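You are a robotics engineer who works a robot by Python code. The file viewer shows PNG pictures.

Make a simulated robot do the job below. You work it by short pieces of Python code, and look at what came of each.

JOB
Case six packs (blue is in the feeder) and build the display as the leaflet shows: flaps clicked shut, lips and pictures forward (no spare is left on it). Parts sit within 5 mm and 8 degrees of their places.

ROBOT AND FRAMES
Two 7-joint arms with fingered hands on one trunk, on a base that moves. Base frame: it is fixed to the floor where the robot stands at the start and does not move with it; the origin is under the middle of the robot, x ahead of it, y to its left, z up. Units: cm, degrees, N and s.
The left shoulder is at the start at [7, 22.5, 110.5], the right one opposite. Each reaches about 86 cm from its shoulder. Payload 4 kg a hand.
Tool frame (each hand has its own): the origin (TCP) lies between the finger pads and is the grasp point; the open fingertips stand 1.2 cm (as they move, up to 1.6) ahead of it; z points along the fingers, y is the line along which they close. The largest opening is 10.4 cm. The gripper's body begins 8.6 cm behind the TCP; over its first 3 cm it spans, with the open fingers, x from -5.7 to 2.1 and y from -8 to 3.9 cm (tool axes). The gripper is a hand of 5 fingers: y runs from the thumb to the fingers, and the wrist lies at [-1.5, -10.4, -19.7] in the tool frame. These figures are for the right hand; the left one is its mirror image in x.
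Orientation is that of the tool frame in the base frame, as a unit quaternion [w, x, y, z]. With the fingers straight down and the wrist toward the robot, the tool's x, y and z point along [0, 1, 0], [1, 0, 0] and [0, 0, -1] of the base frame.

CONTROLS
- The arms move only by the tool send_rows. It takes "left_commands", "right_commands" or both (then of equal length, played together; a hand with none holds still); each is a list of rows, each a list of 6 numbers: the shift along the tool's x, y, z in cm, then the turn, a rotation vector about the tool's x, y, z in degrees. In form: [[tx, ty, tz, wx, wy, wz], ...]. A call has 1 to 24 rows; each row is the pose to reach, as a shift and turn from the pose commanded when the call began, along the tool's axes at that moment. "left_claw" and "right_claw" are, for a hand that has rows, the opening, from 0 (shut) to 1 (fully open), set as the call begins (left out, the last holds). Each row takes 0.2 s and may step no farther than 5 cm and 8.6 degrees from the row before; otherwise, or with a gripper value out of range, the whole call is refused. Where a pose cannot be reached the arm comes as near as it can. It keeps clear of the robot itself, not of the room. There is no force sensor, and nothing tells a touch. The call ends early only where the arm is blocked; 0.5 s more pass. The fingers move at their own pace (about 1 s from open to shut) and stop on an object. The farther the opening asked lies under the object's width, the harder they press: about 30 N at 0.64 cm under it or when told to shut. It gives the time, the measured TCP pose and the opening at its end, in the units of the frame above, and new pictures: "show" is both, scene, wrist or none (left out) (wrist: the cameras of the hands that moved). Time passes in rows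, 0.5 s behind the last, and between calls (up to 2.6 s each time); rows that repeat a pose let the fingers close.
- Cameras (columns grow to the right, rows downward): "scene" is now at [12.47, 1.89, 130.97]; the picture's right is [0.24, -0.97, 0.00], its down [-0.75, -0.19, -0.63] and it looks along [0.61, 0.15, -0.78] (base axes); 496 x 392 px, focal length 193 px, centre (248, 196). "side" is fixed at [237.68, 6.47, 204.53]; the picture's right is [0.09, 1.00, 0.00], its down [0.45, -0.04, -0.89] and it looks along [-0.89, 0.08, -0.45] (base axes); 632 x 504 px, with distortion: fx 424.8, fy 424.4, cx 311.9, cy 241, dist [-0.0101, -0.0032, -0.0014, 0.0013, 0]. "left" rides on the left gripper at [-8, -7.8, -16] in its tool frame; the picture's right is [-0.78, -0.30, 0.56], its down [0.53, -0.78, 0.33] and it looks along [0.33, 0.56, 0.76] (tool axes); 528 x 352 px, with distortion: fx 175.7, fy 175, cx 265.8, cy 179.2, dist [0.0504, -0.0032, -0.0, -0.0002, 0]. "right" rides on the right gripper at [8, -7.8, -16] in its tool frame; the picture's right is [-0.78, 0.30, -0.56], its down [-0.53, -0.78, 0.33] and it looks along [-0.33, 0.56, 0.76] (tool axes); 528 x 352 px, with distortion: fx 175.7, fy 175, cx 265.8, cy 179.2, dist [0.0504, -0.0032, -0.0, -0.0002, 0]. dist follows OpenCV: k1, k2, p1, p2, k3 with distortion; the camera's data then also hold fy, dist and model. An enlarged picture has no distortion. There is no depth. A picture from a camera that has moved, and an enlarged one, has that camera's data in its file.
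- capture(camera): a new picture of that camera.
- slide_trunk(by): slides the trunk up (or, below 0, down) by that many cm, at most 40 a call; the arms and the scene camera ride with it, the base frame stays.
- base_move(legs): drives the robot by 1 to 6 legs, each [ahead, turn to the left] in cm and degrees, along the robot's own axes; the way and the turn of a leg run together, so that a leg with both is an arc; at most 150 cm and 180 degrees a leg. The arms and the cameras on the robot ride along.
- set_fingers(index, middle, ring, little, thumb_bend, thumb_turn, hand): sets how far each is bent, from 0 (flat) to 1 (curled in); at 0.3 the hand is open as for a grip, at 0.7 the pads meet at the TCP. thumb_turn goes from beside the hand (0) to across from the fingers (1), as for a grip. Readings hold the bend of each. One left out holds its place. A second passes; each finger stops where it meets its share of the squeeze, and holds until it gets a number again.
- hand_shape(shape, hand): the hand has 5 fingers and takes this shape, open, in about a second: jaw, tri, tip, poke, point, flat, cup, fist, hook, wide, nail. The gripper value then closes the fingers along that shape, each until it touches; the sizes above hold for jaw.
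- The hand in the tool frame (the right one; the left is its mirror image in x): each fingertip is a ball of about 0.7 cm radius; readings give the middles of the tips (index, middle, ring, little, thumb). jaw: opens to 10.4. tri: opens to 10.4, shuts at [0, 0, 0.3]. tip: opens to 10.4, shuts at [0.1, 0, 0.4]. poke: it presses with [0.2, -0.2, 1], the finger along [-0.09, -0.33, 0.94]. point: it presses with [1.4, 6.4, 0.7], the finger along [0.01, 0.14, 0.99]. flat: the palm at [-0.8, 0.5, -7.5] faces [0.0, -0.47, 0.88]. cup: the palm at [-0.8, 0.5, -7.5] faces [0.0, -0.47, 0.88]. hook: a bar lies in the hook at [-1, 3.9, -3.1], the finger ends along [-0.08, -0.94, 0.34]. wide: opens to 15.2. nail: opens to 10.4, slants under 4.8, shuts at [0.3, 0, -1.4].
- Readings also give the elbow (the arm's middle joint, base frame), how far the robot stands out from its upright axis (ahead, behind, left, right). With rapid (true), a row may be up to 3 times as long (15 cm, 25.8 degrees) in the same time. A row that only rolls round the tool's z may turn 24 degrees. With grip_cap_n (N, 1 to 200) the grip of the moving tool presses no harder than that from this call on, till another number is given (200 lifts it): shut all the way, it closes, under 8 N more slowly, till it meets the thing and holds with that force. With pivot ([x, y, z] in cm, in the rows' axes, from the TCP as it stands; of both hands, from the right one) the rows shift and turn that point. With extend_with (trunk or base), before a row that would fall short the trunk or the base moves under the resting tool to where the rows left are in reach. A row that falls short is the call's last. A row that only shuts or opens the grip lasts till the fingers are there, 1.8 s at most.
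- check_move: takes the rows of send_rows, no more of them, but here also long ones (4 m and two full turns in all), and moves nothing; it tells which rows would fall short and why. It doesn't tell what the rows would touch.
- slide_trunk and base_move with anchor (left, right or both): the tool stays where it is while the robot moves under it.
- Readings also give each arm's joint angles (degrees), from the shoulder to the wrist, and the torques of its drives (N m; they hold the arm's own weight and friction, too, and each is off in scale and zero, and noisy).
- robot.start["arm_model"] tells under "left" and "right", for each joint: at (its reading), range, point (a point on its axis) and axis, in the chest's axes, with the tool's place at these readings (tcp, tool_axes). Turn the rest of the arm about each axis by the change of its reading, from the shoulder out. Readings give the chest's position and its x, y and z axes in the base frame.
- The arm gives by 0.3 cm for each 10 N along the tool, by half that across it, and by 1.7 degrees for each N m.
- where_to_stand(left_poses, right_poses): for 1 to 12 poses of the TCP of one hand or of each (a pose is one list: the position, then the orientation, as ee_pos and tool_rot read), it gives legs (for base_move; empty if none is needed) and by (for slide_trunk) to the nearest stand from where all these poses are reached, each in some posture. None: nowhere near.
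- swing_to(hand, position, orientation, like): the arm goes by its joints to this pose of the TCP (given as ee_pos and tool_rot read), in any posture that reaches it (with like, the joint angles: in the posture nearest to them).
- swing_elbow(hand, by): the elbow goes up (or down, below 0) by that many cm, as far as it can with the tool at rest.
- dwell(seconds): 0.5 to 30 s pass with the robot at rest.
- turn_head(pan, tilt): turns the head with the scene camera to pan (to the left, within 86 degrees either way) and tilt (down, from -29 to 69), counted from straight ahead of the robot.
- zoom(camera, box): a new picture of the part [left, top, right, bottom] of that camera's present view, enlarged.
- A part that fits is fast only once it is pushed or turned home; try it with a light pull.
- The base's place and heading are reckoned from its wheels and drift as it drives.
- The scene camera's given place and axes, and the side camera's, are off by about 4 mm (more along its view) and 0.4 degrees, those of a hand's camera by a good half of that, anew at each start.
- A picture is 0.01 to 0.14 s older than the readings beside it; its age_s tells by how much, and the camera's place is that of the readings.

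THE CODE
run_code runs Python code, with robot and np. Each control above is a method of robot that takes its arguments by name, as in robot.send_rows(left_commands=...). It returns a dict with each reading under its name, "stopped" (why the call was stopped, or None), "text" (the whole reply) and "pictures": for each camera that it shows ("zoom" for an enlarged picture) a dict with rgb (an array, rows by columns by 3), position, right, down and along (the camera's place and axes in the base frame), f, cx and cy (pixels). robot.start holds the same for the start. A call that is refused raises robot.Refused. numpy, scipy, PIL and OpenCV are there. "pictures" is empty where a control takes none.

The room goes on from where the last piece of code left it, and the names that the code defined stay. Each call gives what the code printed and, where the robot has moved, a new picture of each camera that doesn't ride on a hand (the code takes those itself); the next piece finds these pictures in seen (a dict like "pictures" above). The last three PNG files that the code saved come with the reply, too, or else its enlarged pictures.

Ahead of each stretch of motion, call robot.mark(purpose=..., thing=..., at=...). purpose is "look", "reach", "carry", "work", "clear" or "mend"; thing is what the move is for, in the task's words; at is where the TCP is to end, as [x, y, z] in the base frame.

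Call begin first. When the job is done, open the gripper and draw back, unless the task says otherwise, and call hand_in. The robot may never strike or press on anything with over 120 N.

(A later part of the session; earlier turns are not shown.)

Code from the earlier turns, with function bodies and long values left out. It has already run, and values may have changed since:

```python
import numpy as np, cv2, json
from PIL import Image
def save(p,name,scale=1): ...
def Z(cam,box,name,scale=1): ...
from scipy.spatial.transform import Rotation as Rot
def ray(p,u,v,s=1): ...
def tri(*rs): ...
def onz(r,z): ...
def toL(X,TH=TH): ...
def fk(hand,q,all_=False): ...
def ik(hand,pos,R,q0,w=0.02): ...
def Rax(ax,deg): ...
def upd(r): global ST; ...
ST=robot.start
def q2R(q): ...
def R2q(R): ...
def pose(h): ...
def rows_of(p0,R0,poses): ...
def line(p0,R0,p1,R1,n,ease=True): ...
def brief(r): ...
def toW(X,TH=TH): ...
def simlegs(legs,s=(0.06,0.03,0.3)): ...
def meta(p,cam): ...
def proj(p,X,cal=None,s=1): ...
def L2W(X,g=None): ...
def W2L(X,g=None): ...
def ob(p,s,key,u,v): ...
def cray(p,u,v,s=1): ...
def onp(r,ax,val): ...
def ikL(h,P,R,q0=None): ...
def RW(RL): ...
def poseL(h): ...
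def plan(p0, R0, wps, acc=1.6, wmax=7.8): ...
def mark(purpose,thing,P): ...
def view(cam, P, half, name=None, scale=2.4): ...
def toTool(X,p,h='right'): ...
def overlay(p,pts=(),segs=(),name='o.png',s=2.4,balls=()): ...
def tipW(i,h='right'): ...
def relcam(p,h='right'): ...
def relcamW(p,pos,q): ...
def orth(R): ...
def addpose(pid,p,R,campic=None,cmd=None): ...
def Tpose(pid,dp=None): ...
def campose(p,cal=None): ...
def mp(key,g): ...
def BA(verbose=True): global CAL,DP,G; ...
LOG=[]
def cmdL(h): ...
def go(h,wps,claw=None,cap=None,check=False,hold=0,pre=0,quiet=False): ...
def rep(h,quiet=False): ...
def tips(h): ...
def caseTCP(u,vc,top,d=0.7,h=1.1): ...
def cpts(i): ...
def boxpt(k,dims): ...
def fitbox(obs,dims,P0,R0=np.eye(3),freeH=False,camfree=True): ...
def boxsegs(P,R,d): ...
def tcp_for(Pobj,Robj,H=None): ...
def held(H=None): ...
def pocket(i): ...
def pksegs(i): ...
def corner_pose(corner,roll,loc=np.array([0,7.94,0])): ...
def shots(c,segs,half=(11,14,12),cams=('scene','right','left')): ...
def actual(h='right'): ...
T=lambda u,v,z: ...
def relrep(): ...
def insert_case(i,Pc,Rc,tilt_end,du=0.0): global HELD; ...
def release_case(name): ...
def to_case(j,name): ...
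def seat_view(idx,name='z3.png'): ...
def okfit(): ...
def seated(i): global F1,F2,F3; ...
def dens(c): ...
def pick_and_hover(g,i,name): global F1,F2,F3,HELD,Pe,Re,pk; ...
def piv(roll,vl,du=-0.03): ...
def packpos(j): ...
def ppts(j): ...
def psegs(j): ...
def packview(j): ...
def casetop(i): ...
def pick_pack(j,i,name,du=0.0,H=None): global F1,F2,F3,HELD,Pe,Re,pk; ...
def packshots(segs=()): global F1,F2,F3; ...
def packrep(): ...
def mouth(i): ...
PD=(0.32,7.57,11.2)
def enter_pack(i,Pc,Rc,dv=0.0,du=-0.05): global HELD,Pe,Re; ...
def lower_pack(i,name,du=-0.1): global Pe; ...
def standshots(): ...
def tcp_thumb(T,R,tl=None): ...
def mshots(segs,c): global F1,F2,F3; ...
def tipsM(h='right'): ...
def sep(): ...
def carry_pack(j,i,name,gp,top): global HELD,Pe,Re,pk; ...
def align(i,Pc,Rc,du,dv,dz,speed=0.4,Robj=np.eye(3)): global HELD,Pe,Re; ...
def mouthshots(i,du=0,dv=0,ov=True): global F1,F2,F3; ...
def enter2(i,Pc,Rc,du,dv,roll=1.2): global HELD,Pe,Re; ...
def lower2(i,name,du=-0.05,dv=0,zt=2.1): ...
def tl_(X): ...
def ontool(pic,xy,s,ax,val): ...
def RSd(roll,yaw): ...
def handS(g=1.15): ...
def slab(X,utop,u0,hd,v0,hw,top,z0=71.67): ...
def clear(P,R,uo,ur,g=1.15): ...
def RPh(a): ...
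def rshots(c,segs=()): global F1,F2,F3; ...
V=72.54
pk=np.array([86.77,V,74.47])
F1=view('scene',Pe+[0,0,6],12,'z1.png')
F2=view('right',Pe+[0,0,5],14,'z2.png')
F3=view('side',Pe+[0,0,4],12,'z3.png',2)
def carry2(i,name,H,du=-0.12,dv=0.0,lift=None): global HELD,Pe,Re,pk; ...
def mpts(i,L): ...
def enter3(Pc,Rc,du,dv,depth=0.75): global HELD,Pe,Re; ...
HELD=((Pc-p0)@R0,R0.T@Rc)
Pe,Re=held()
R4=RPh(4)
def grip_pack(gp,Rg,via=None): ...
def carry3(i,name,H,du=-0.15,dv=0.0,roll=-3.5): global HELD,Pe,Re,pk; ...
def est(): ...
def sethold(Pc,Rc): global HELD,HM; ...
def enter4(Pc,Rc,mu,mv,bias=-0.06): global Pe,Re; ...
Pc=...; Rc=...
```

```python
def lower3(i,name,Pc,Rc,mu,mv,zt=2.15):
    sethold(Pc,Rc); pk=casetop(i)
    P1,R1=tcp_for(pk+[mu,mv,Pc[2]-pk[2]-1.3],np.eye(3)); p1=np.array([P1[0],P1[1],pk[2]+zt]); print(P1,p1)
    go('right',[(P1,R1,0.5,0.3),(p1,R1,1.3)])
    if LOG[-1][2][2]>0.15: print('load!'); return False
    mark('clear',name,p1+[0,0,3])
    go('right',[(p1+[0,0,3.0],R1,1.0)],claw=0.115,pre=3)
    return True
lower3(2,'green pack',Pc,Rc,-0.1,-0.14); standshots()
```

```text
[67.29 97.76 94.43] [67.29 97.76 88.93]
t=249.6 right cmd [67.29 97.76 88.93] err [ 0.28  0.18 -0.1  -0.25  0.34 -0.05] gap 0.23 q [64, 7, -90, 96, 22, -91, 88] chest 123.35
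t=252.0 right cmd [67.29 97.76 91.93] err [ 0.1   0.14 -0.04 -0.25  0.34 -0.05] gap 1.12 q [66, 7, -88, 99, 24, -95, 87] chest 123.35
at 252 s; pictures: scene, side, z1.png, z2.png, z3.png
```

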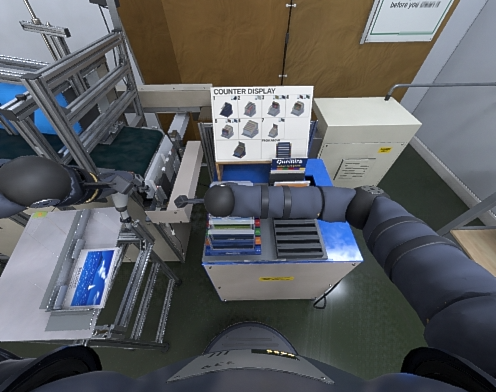

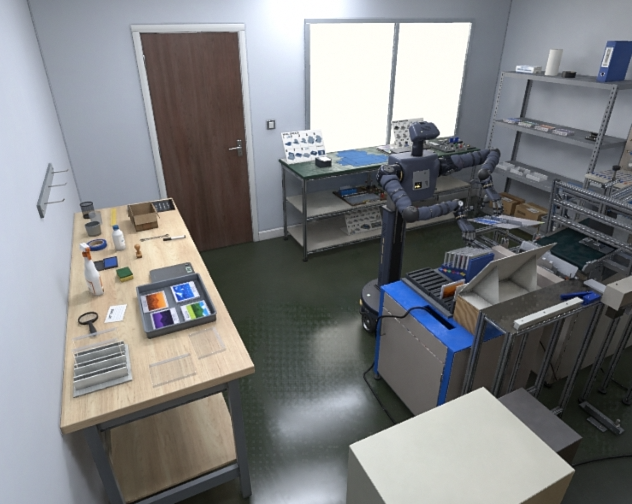

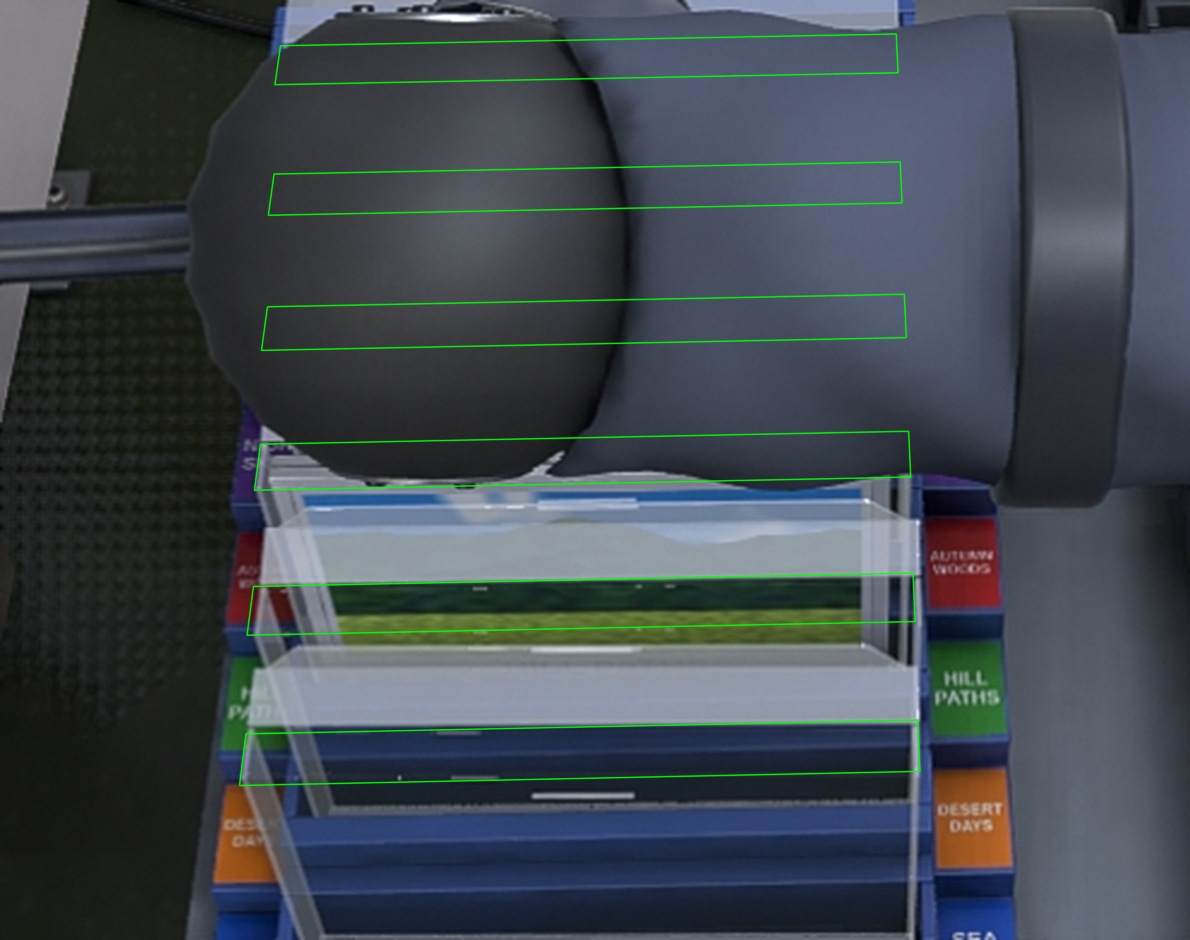

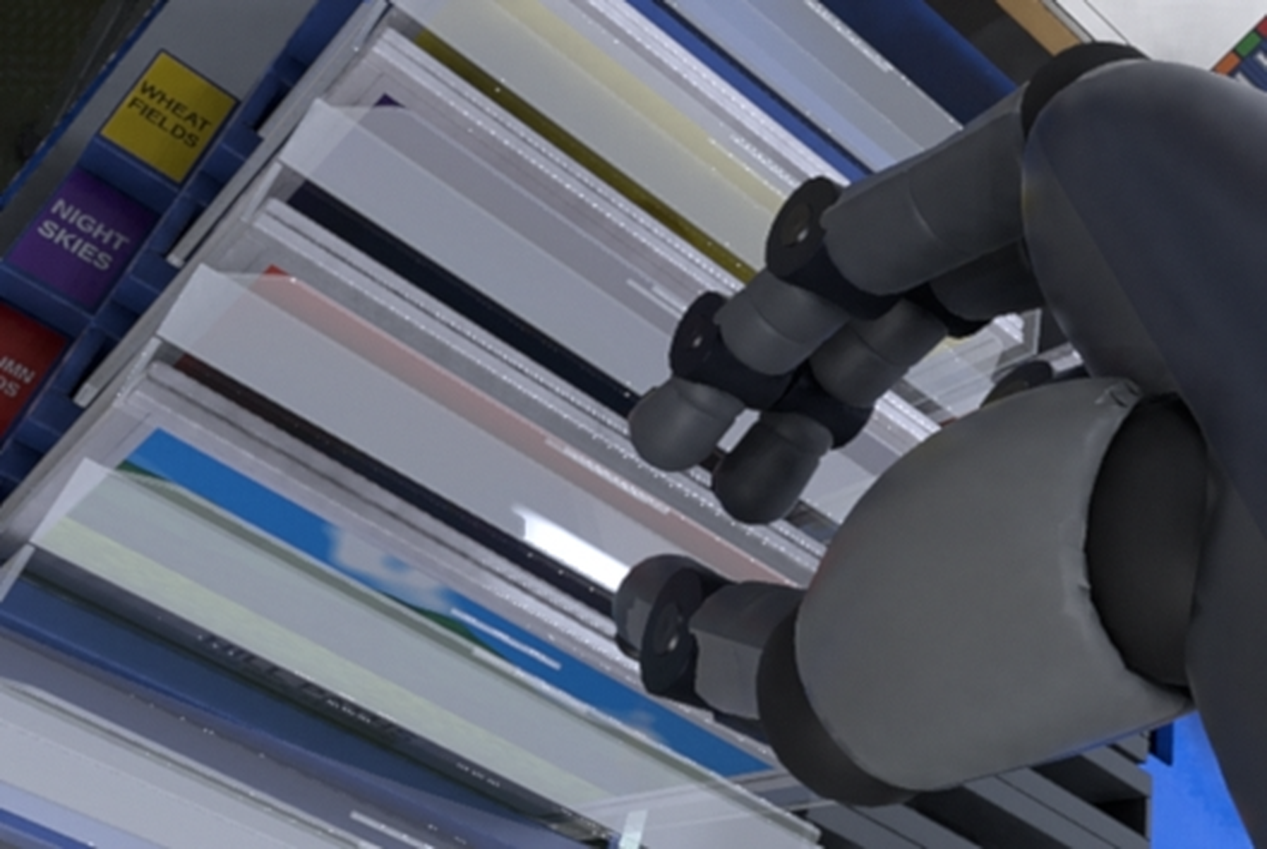

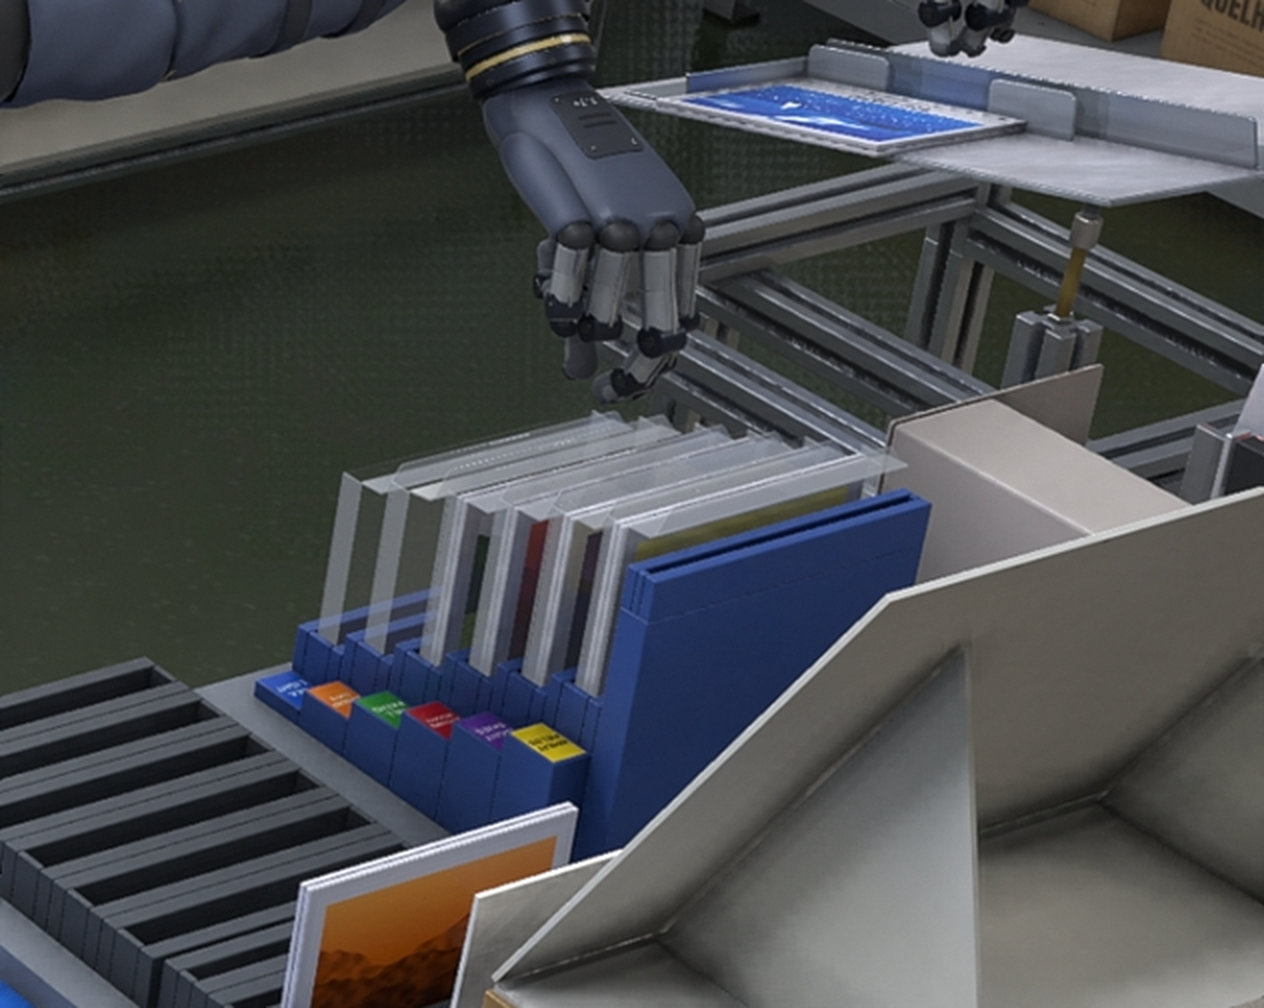

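```python
gp=np.array([86.62,V,81.85]); mark('reach','orange pack',gp)
P=gp+[0,0,2.3]
wps=[(np.array([72.5,85,92.3]),R4,4,3),(P+[-0.5,0,5.0],R4,4,2.5),(P,R4,1.5)]
if go('right',wps,check=True): go('right',wps,claw=0.15)
t=tipsM(); print(t[[0,1,4]],sep())
rshots(np.array([86.8,72.5,83]),psegs(2))
```

```text
14 rows; every row is in reach
t=255.1 right cmd [86.62 72.54 84.15] err [ 0.03 -0.02 -0.06 -0.1   0.15 -0.09] gap 1.5 q [65, 29, -83, 66, 40, -47, 53] chest 123.13
[[88.11 73.48 83.91]
 [88.16 71.76 83.82]
 [85.05 72.55 83.74]] (np.float64(3.08), [[0.96, 1.44, 0.28], [-0.76, 1.49, 0.37], [0.03, -1.62, 0.24]])
at 255 s; pictures: scene, side, z1.png, z2.png, z3.png
```

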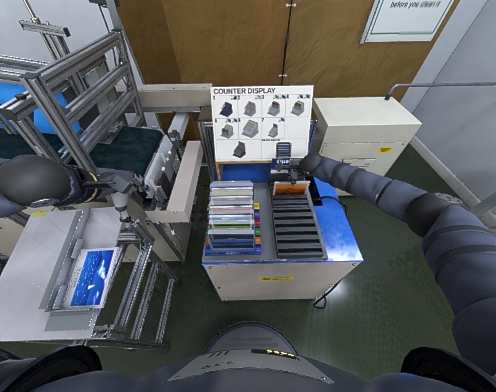

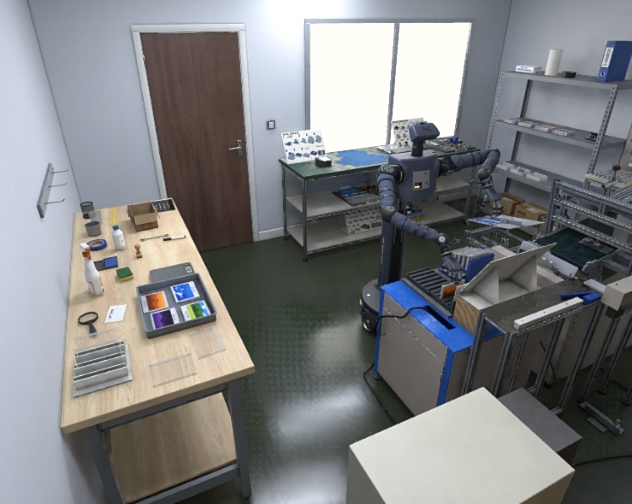

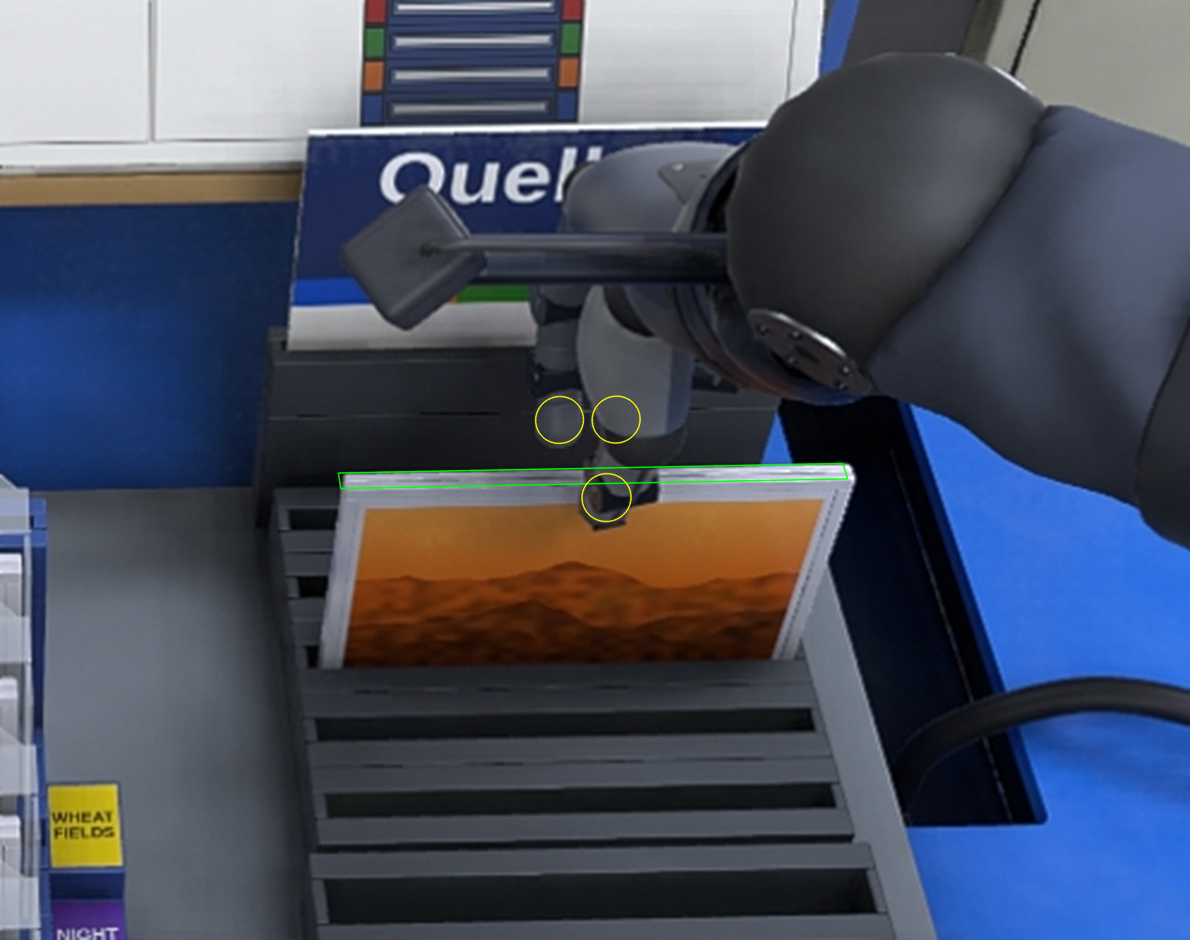

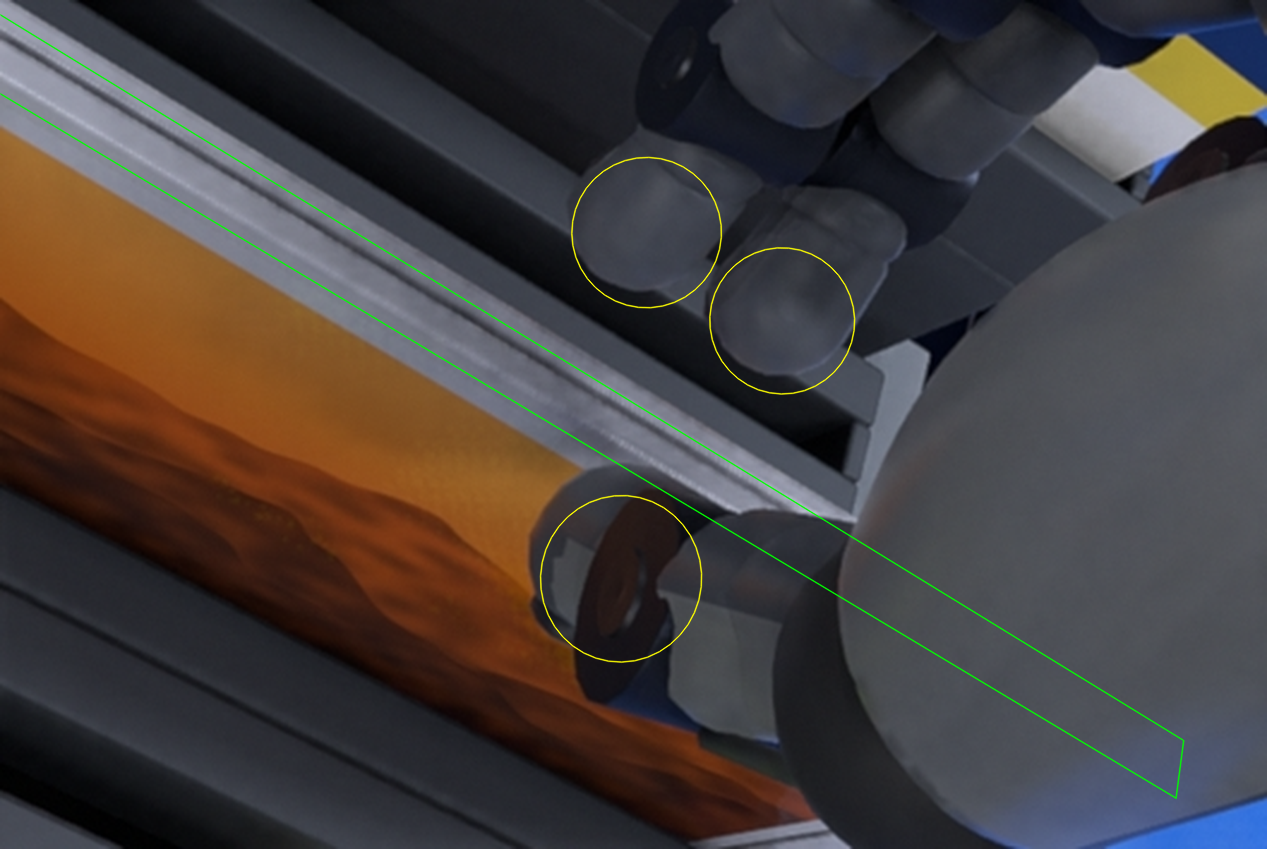

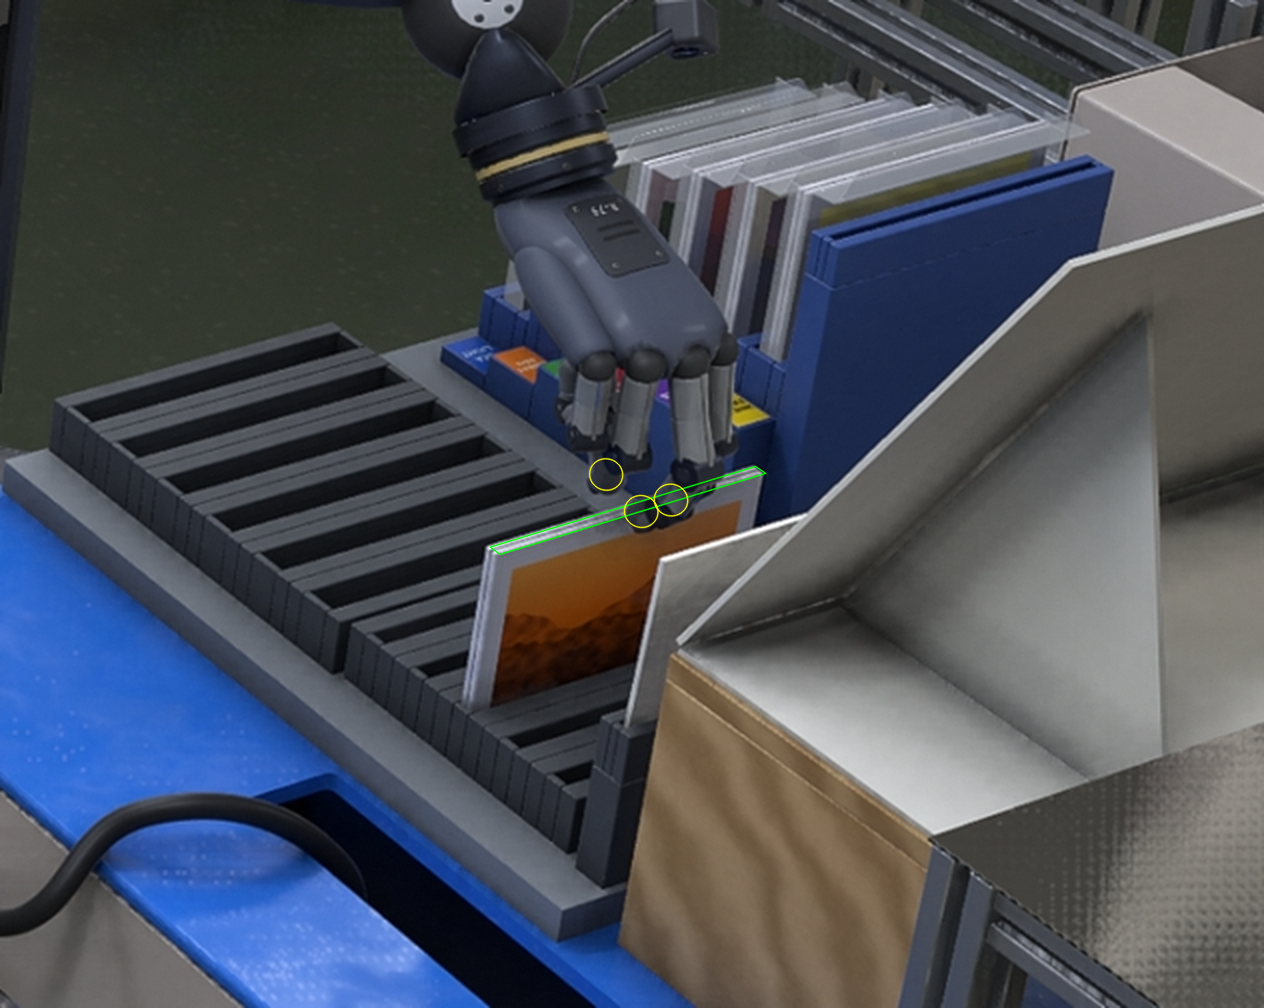

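```python
M0=view('scene',casetop(0)+[1.5,0,0],9.5)
gp=np.array([86.72,V,81.85])
uc,zc=grip_pack(gp,R4); tilt=np.degrees(np.arctan2(uc-86.77,zc-71.67)); print(uc,tilt)
if ST['right_finger_gap']>0.1: carry3(1,'orange pack',((np.array([86.77,V-0.05,71.67])-gp)@R4,R4.T@Rax('y',tilt)),du=0.05,dv=-0.15)
overlay(M0,segs=mouth(0)+mouth(1),name='z4.png'); 
for n in('z1.png','z2.png','z3.png'): Image.open(n).save(n.replace('z','y'))
```

```text
t=258.2 right cmd [86.72 72.54 81.85] err [ 0.2   0.17 -0.17 -0.19  0.08 -0.15] gap 0.3 q [63, 27, -83, 63, 38, -44, 53] chest 123.13
[[87.73 73.48 81.35]
 [87.78 71.85 81.31]
 [86.06 72.72 81.35]] (np.float64(1.68), [[0.77, 0.78, 0.38], [-0.86, 0.83, 0.43], [0.01, -0.88, 0.27]])
86.90928215654736 0.8243112476156582
[63.77 97.91 97.  ]
23 rows; every row is in reach
t=263.3 right cmd [63.77 97.91 97.  ] err [ 0.24  0.14 -0.12 -0.23 -0.04 -0.05] gap 0.29 q [72, 7, -87, 108, 31, -103, 90] chest 123.21
(np.float64(1.63), [[0.77, 0.65, 0.41], [-0.86, 0.83, 0.43], [-0.06, -0.89, 0.19]])
at 263 s; pictures: scene, side, y1.png, y2.png, y3.png
```

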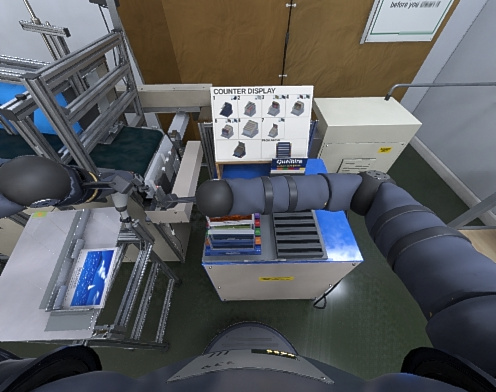

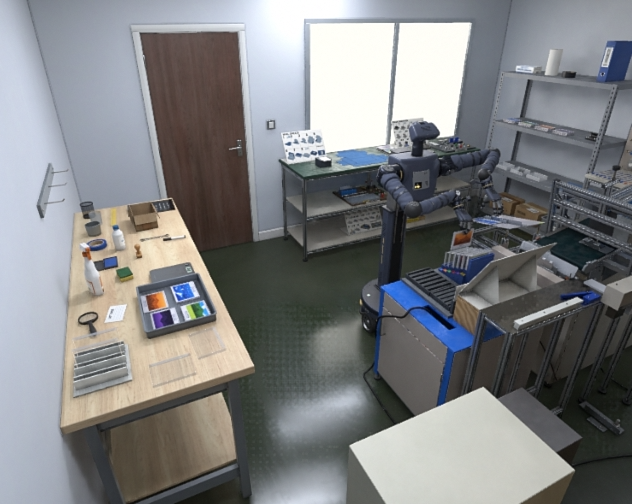

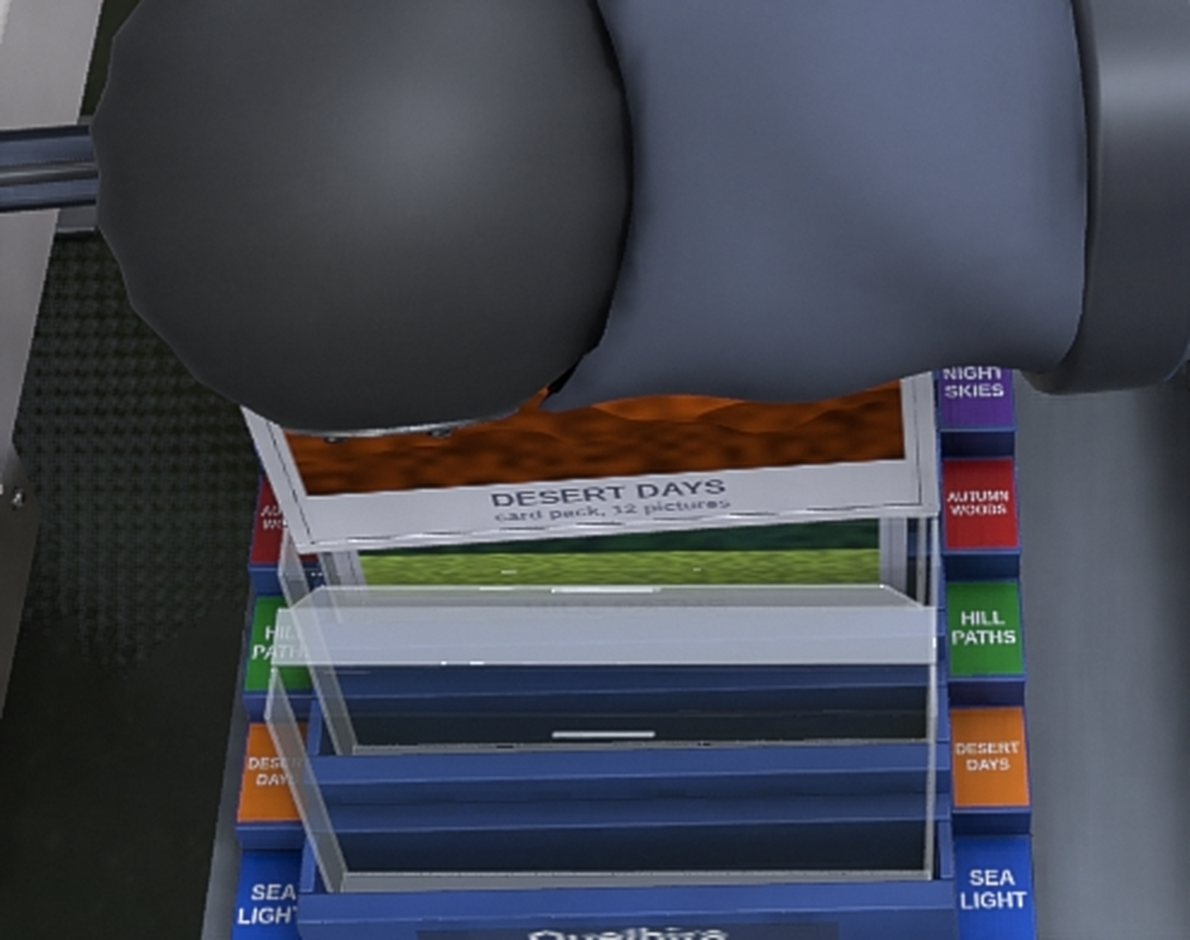

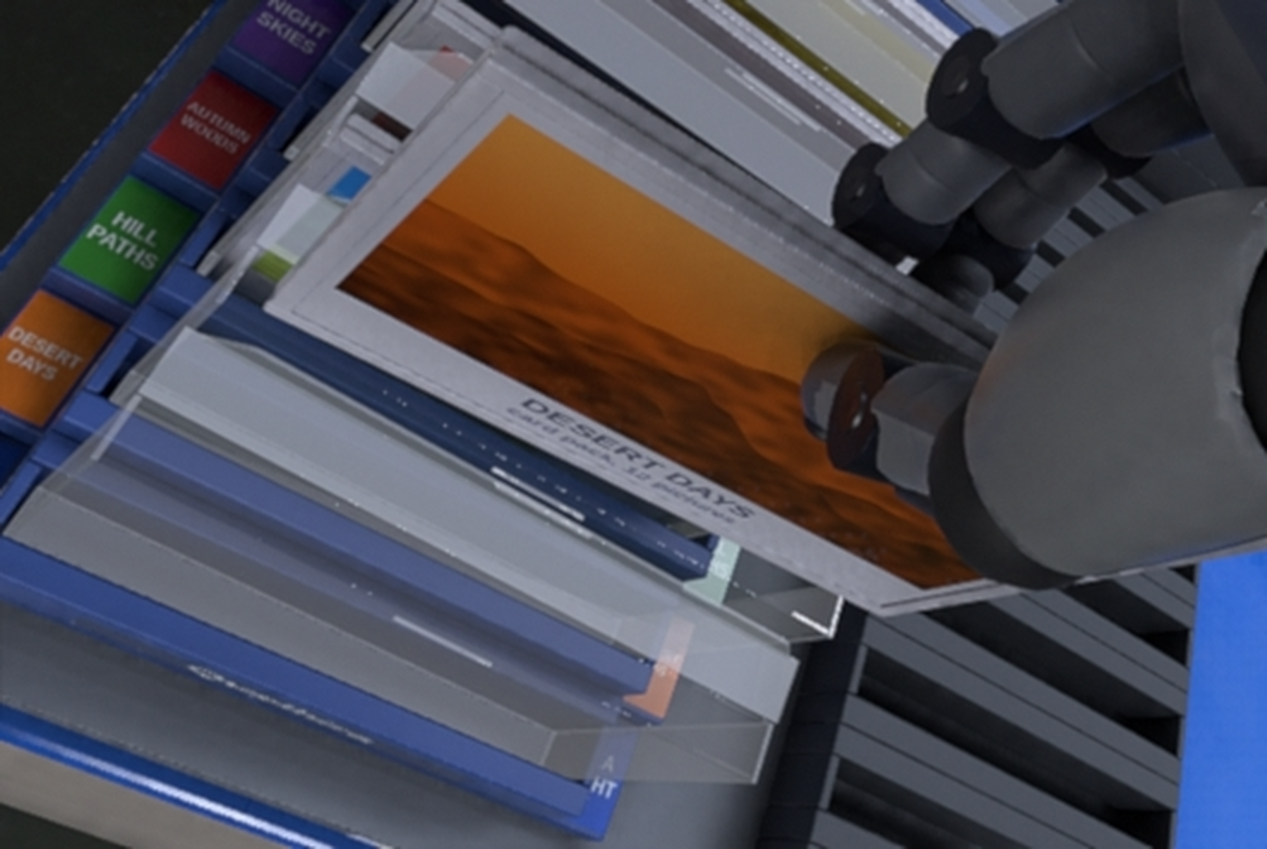

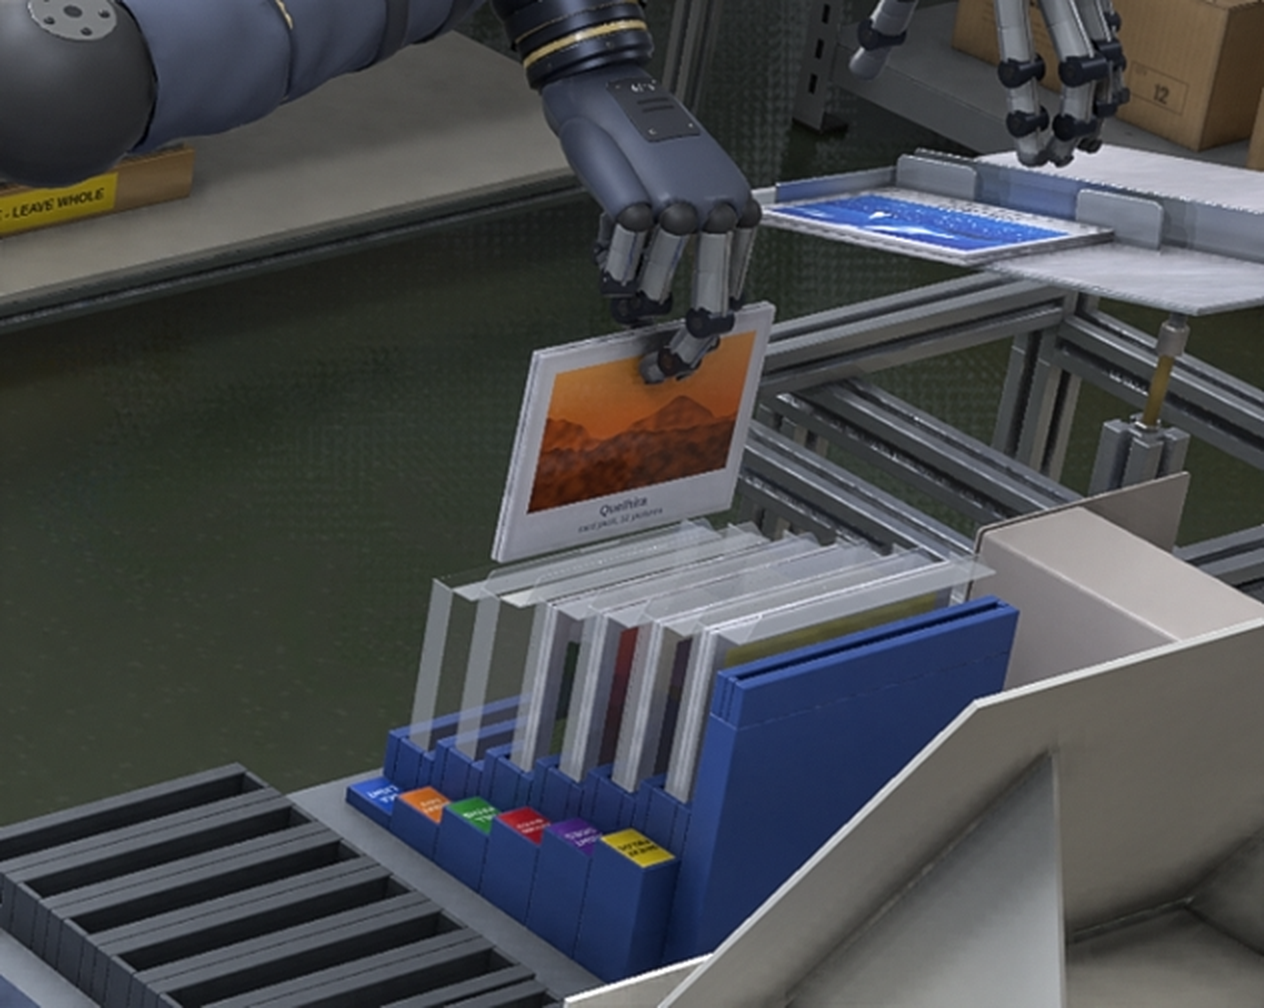

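View z4.png

```text
The path z4.png is not an absolute path, it should start with `/`. Maybe you meant /z4.png?
```

```python
Pc,Rc=fitbox([(F1,2.4,{'bFL':(299,554),'bFR':(938,515)}),
 (F2,2.4,{'tBL':(508,26),'tFL':(488,55),'bFL':(264,308),'bFR':(883,616)}),
 (F3,2,{'tBR':(540,355),'tFR':(532,350),'tBL':(775,306),'bBR':(501,562),'bFR':(492,556),'bBL':(727,510)})],PD,Pe); packrep()
for k in ['bFL','bBL','bFR','bBR']: print(k,Pc+Rc@boxpt(k,PD)-pk)
mpts(1,[('sFL',F1,(277,575)),('sFront',F1,(509,572)),('sFront',F1,(697,570)),('sFR',F1,(943,566)),('rBL',F2,(258,247)),('rFR',F2,(834,637))])
mpts(0,[('sFL',F1,(265,718)),('sBL',F1,(270,667)),('sBR',F1,(937,661))])
segs=boxsegs(Pc,Rc,PD)+mouth(1)
A=view('right',casetop(1)+[0,7.3,0.3],3); overlay(A,segs=segs,name='z1.png')
C=view('left',casetop(1)+[0,6,0.3],3); overlay(C,segs=segs,name='z2.png'); overlay(M0,segs=mouth(0)+mouth(1),name='z3.png')
```

```text
bottom [63.67 97.3  87.01] rot [-2.59  0.12  1.15] H 11.2 sd [  0.03   0.02   0.03   0.13   0.23   0.16 100.  ] res [0, 0, 0, 0, 0, -1, 0, 2, 0, 0, 0, 0, 1, 0, 0, 0, 0, 0, -1, 0, -1, 0, 2, -1]
euler [-2.58  0.14  1.15] corners rel mouth [-0.51  7.07  1.07] [-0.21 -8.06  1.75] top [-0.34  0.01 12.6 ]
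bFL [-0.83  7.06  1.07]
bBL [-0.19  7.07  1.07]
bFR [-0.53 -8.06  1.76]
bBR [ 0.11 -8.05  1.75]
sFL [-0.75  7.77]
sFront [-0.8   2.21]
sFront [-0.85 -2.29]
sFR [-0.88 -8.18]
rBL [0.74 7.64]
rFR [-0.65 -8.22]
sFL [-0.59  7.9 ]
sBL [0.75 7.93]
sBR [ 0.54 -7.98]
at 263 s; pictures: z1.png, z2.png, z3.png
```

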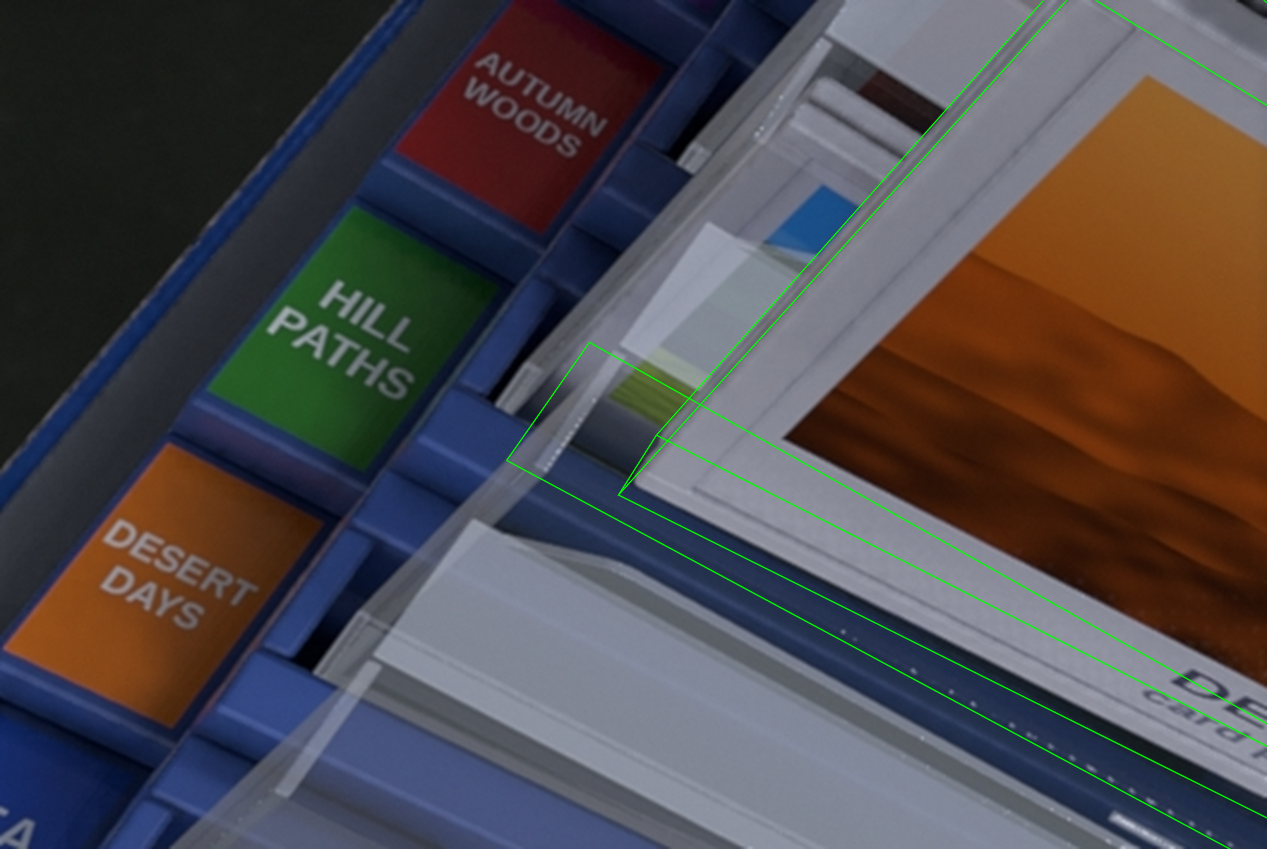

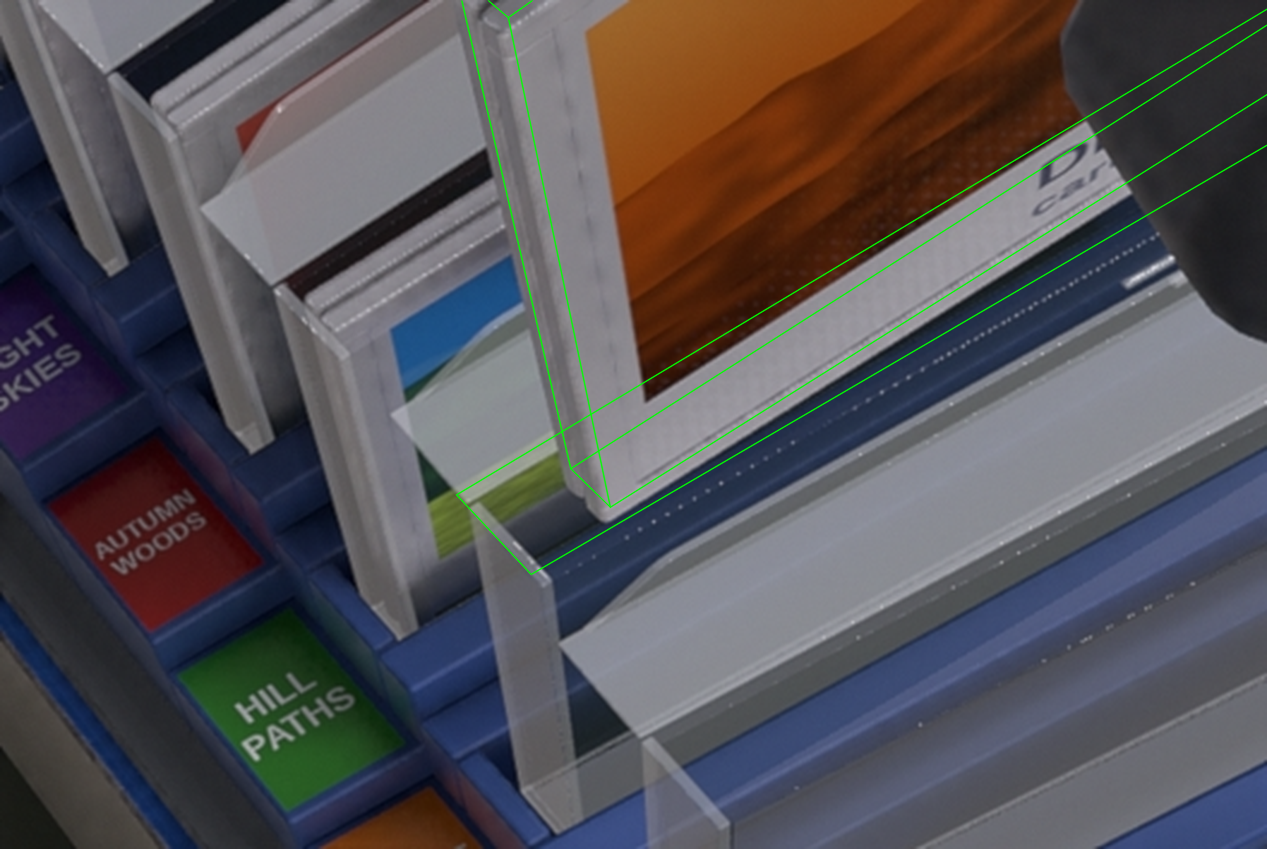

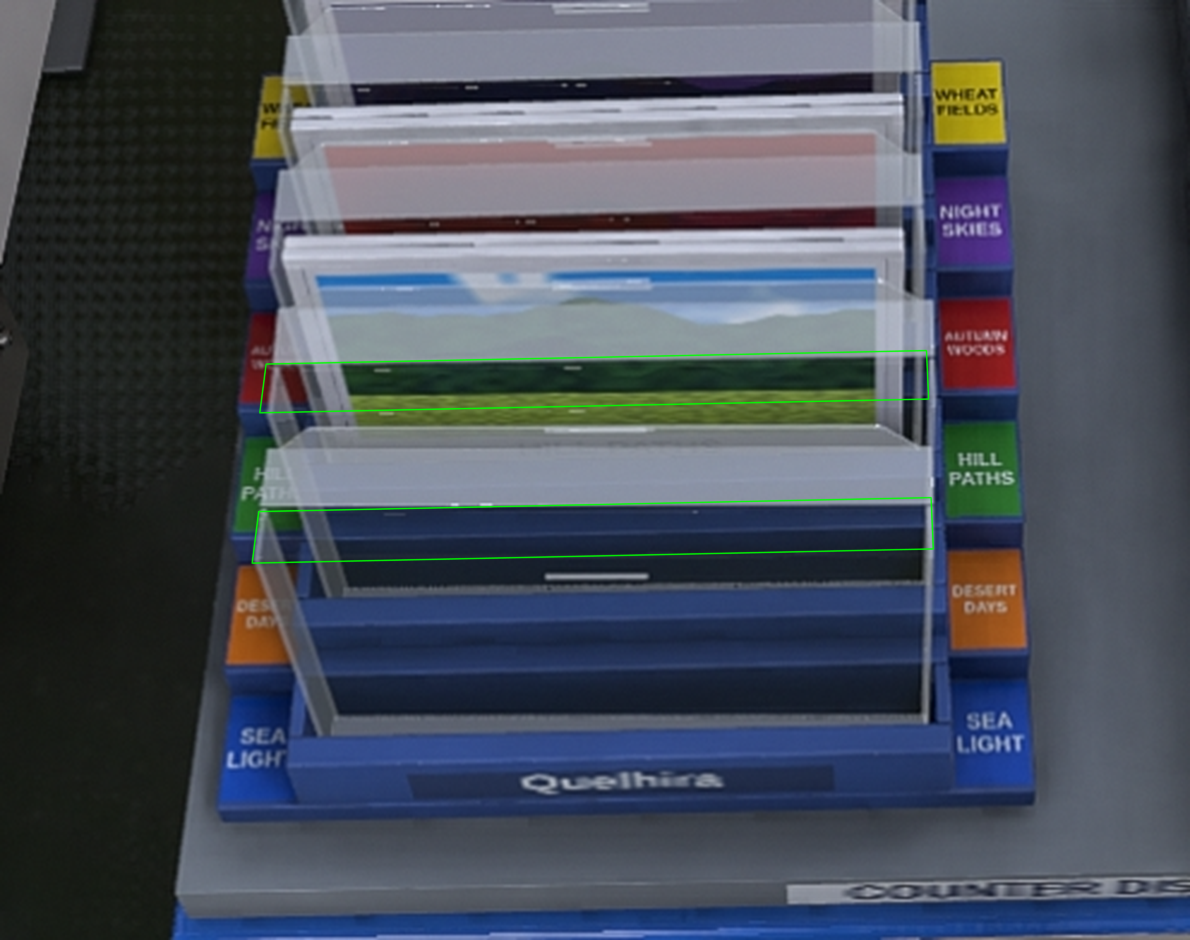

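```python
import inspect
print(Pc,Rc,pk)
mouthshots(1,ov=False)
```

```text
[63.67 97.3  87.01] [[ 1.   -0.02  0.  ]
 [ 0.02  1.    0.05]
 [-0.   -0.05  1.  ]] [64.03 97.79 85.6 ]
at 263 s; pictures: z1.png, z2.png, z3.png
```

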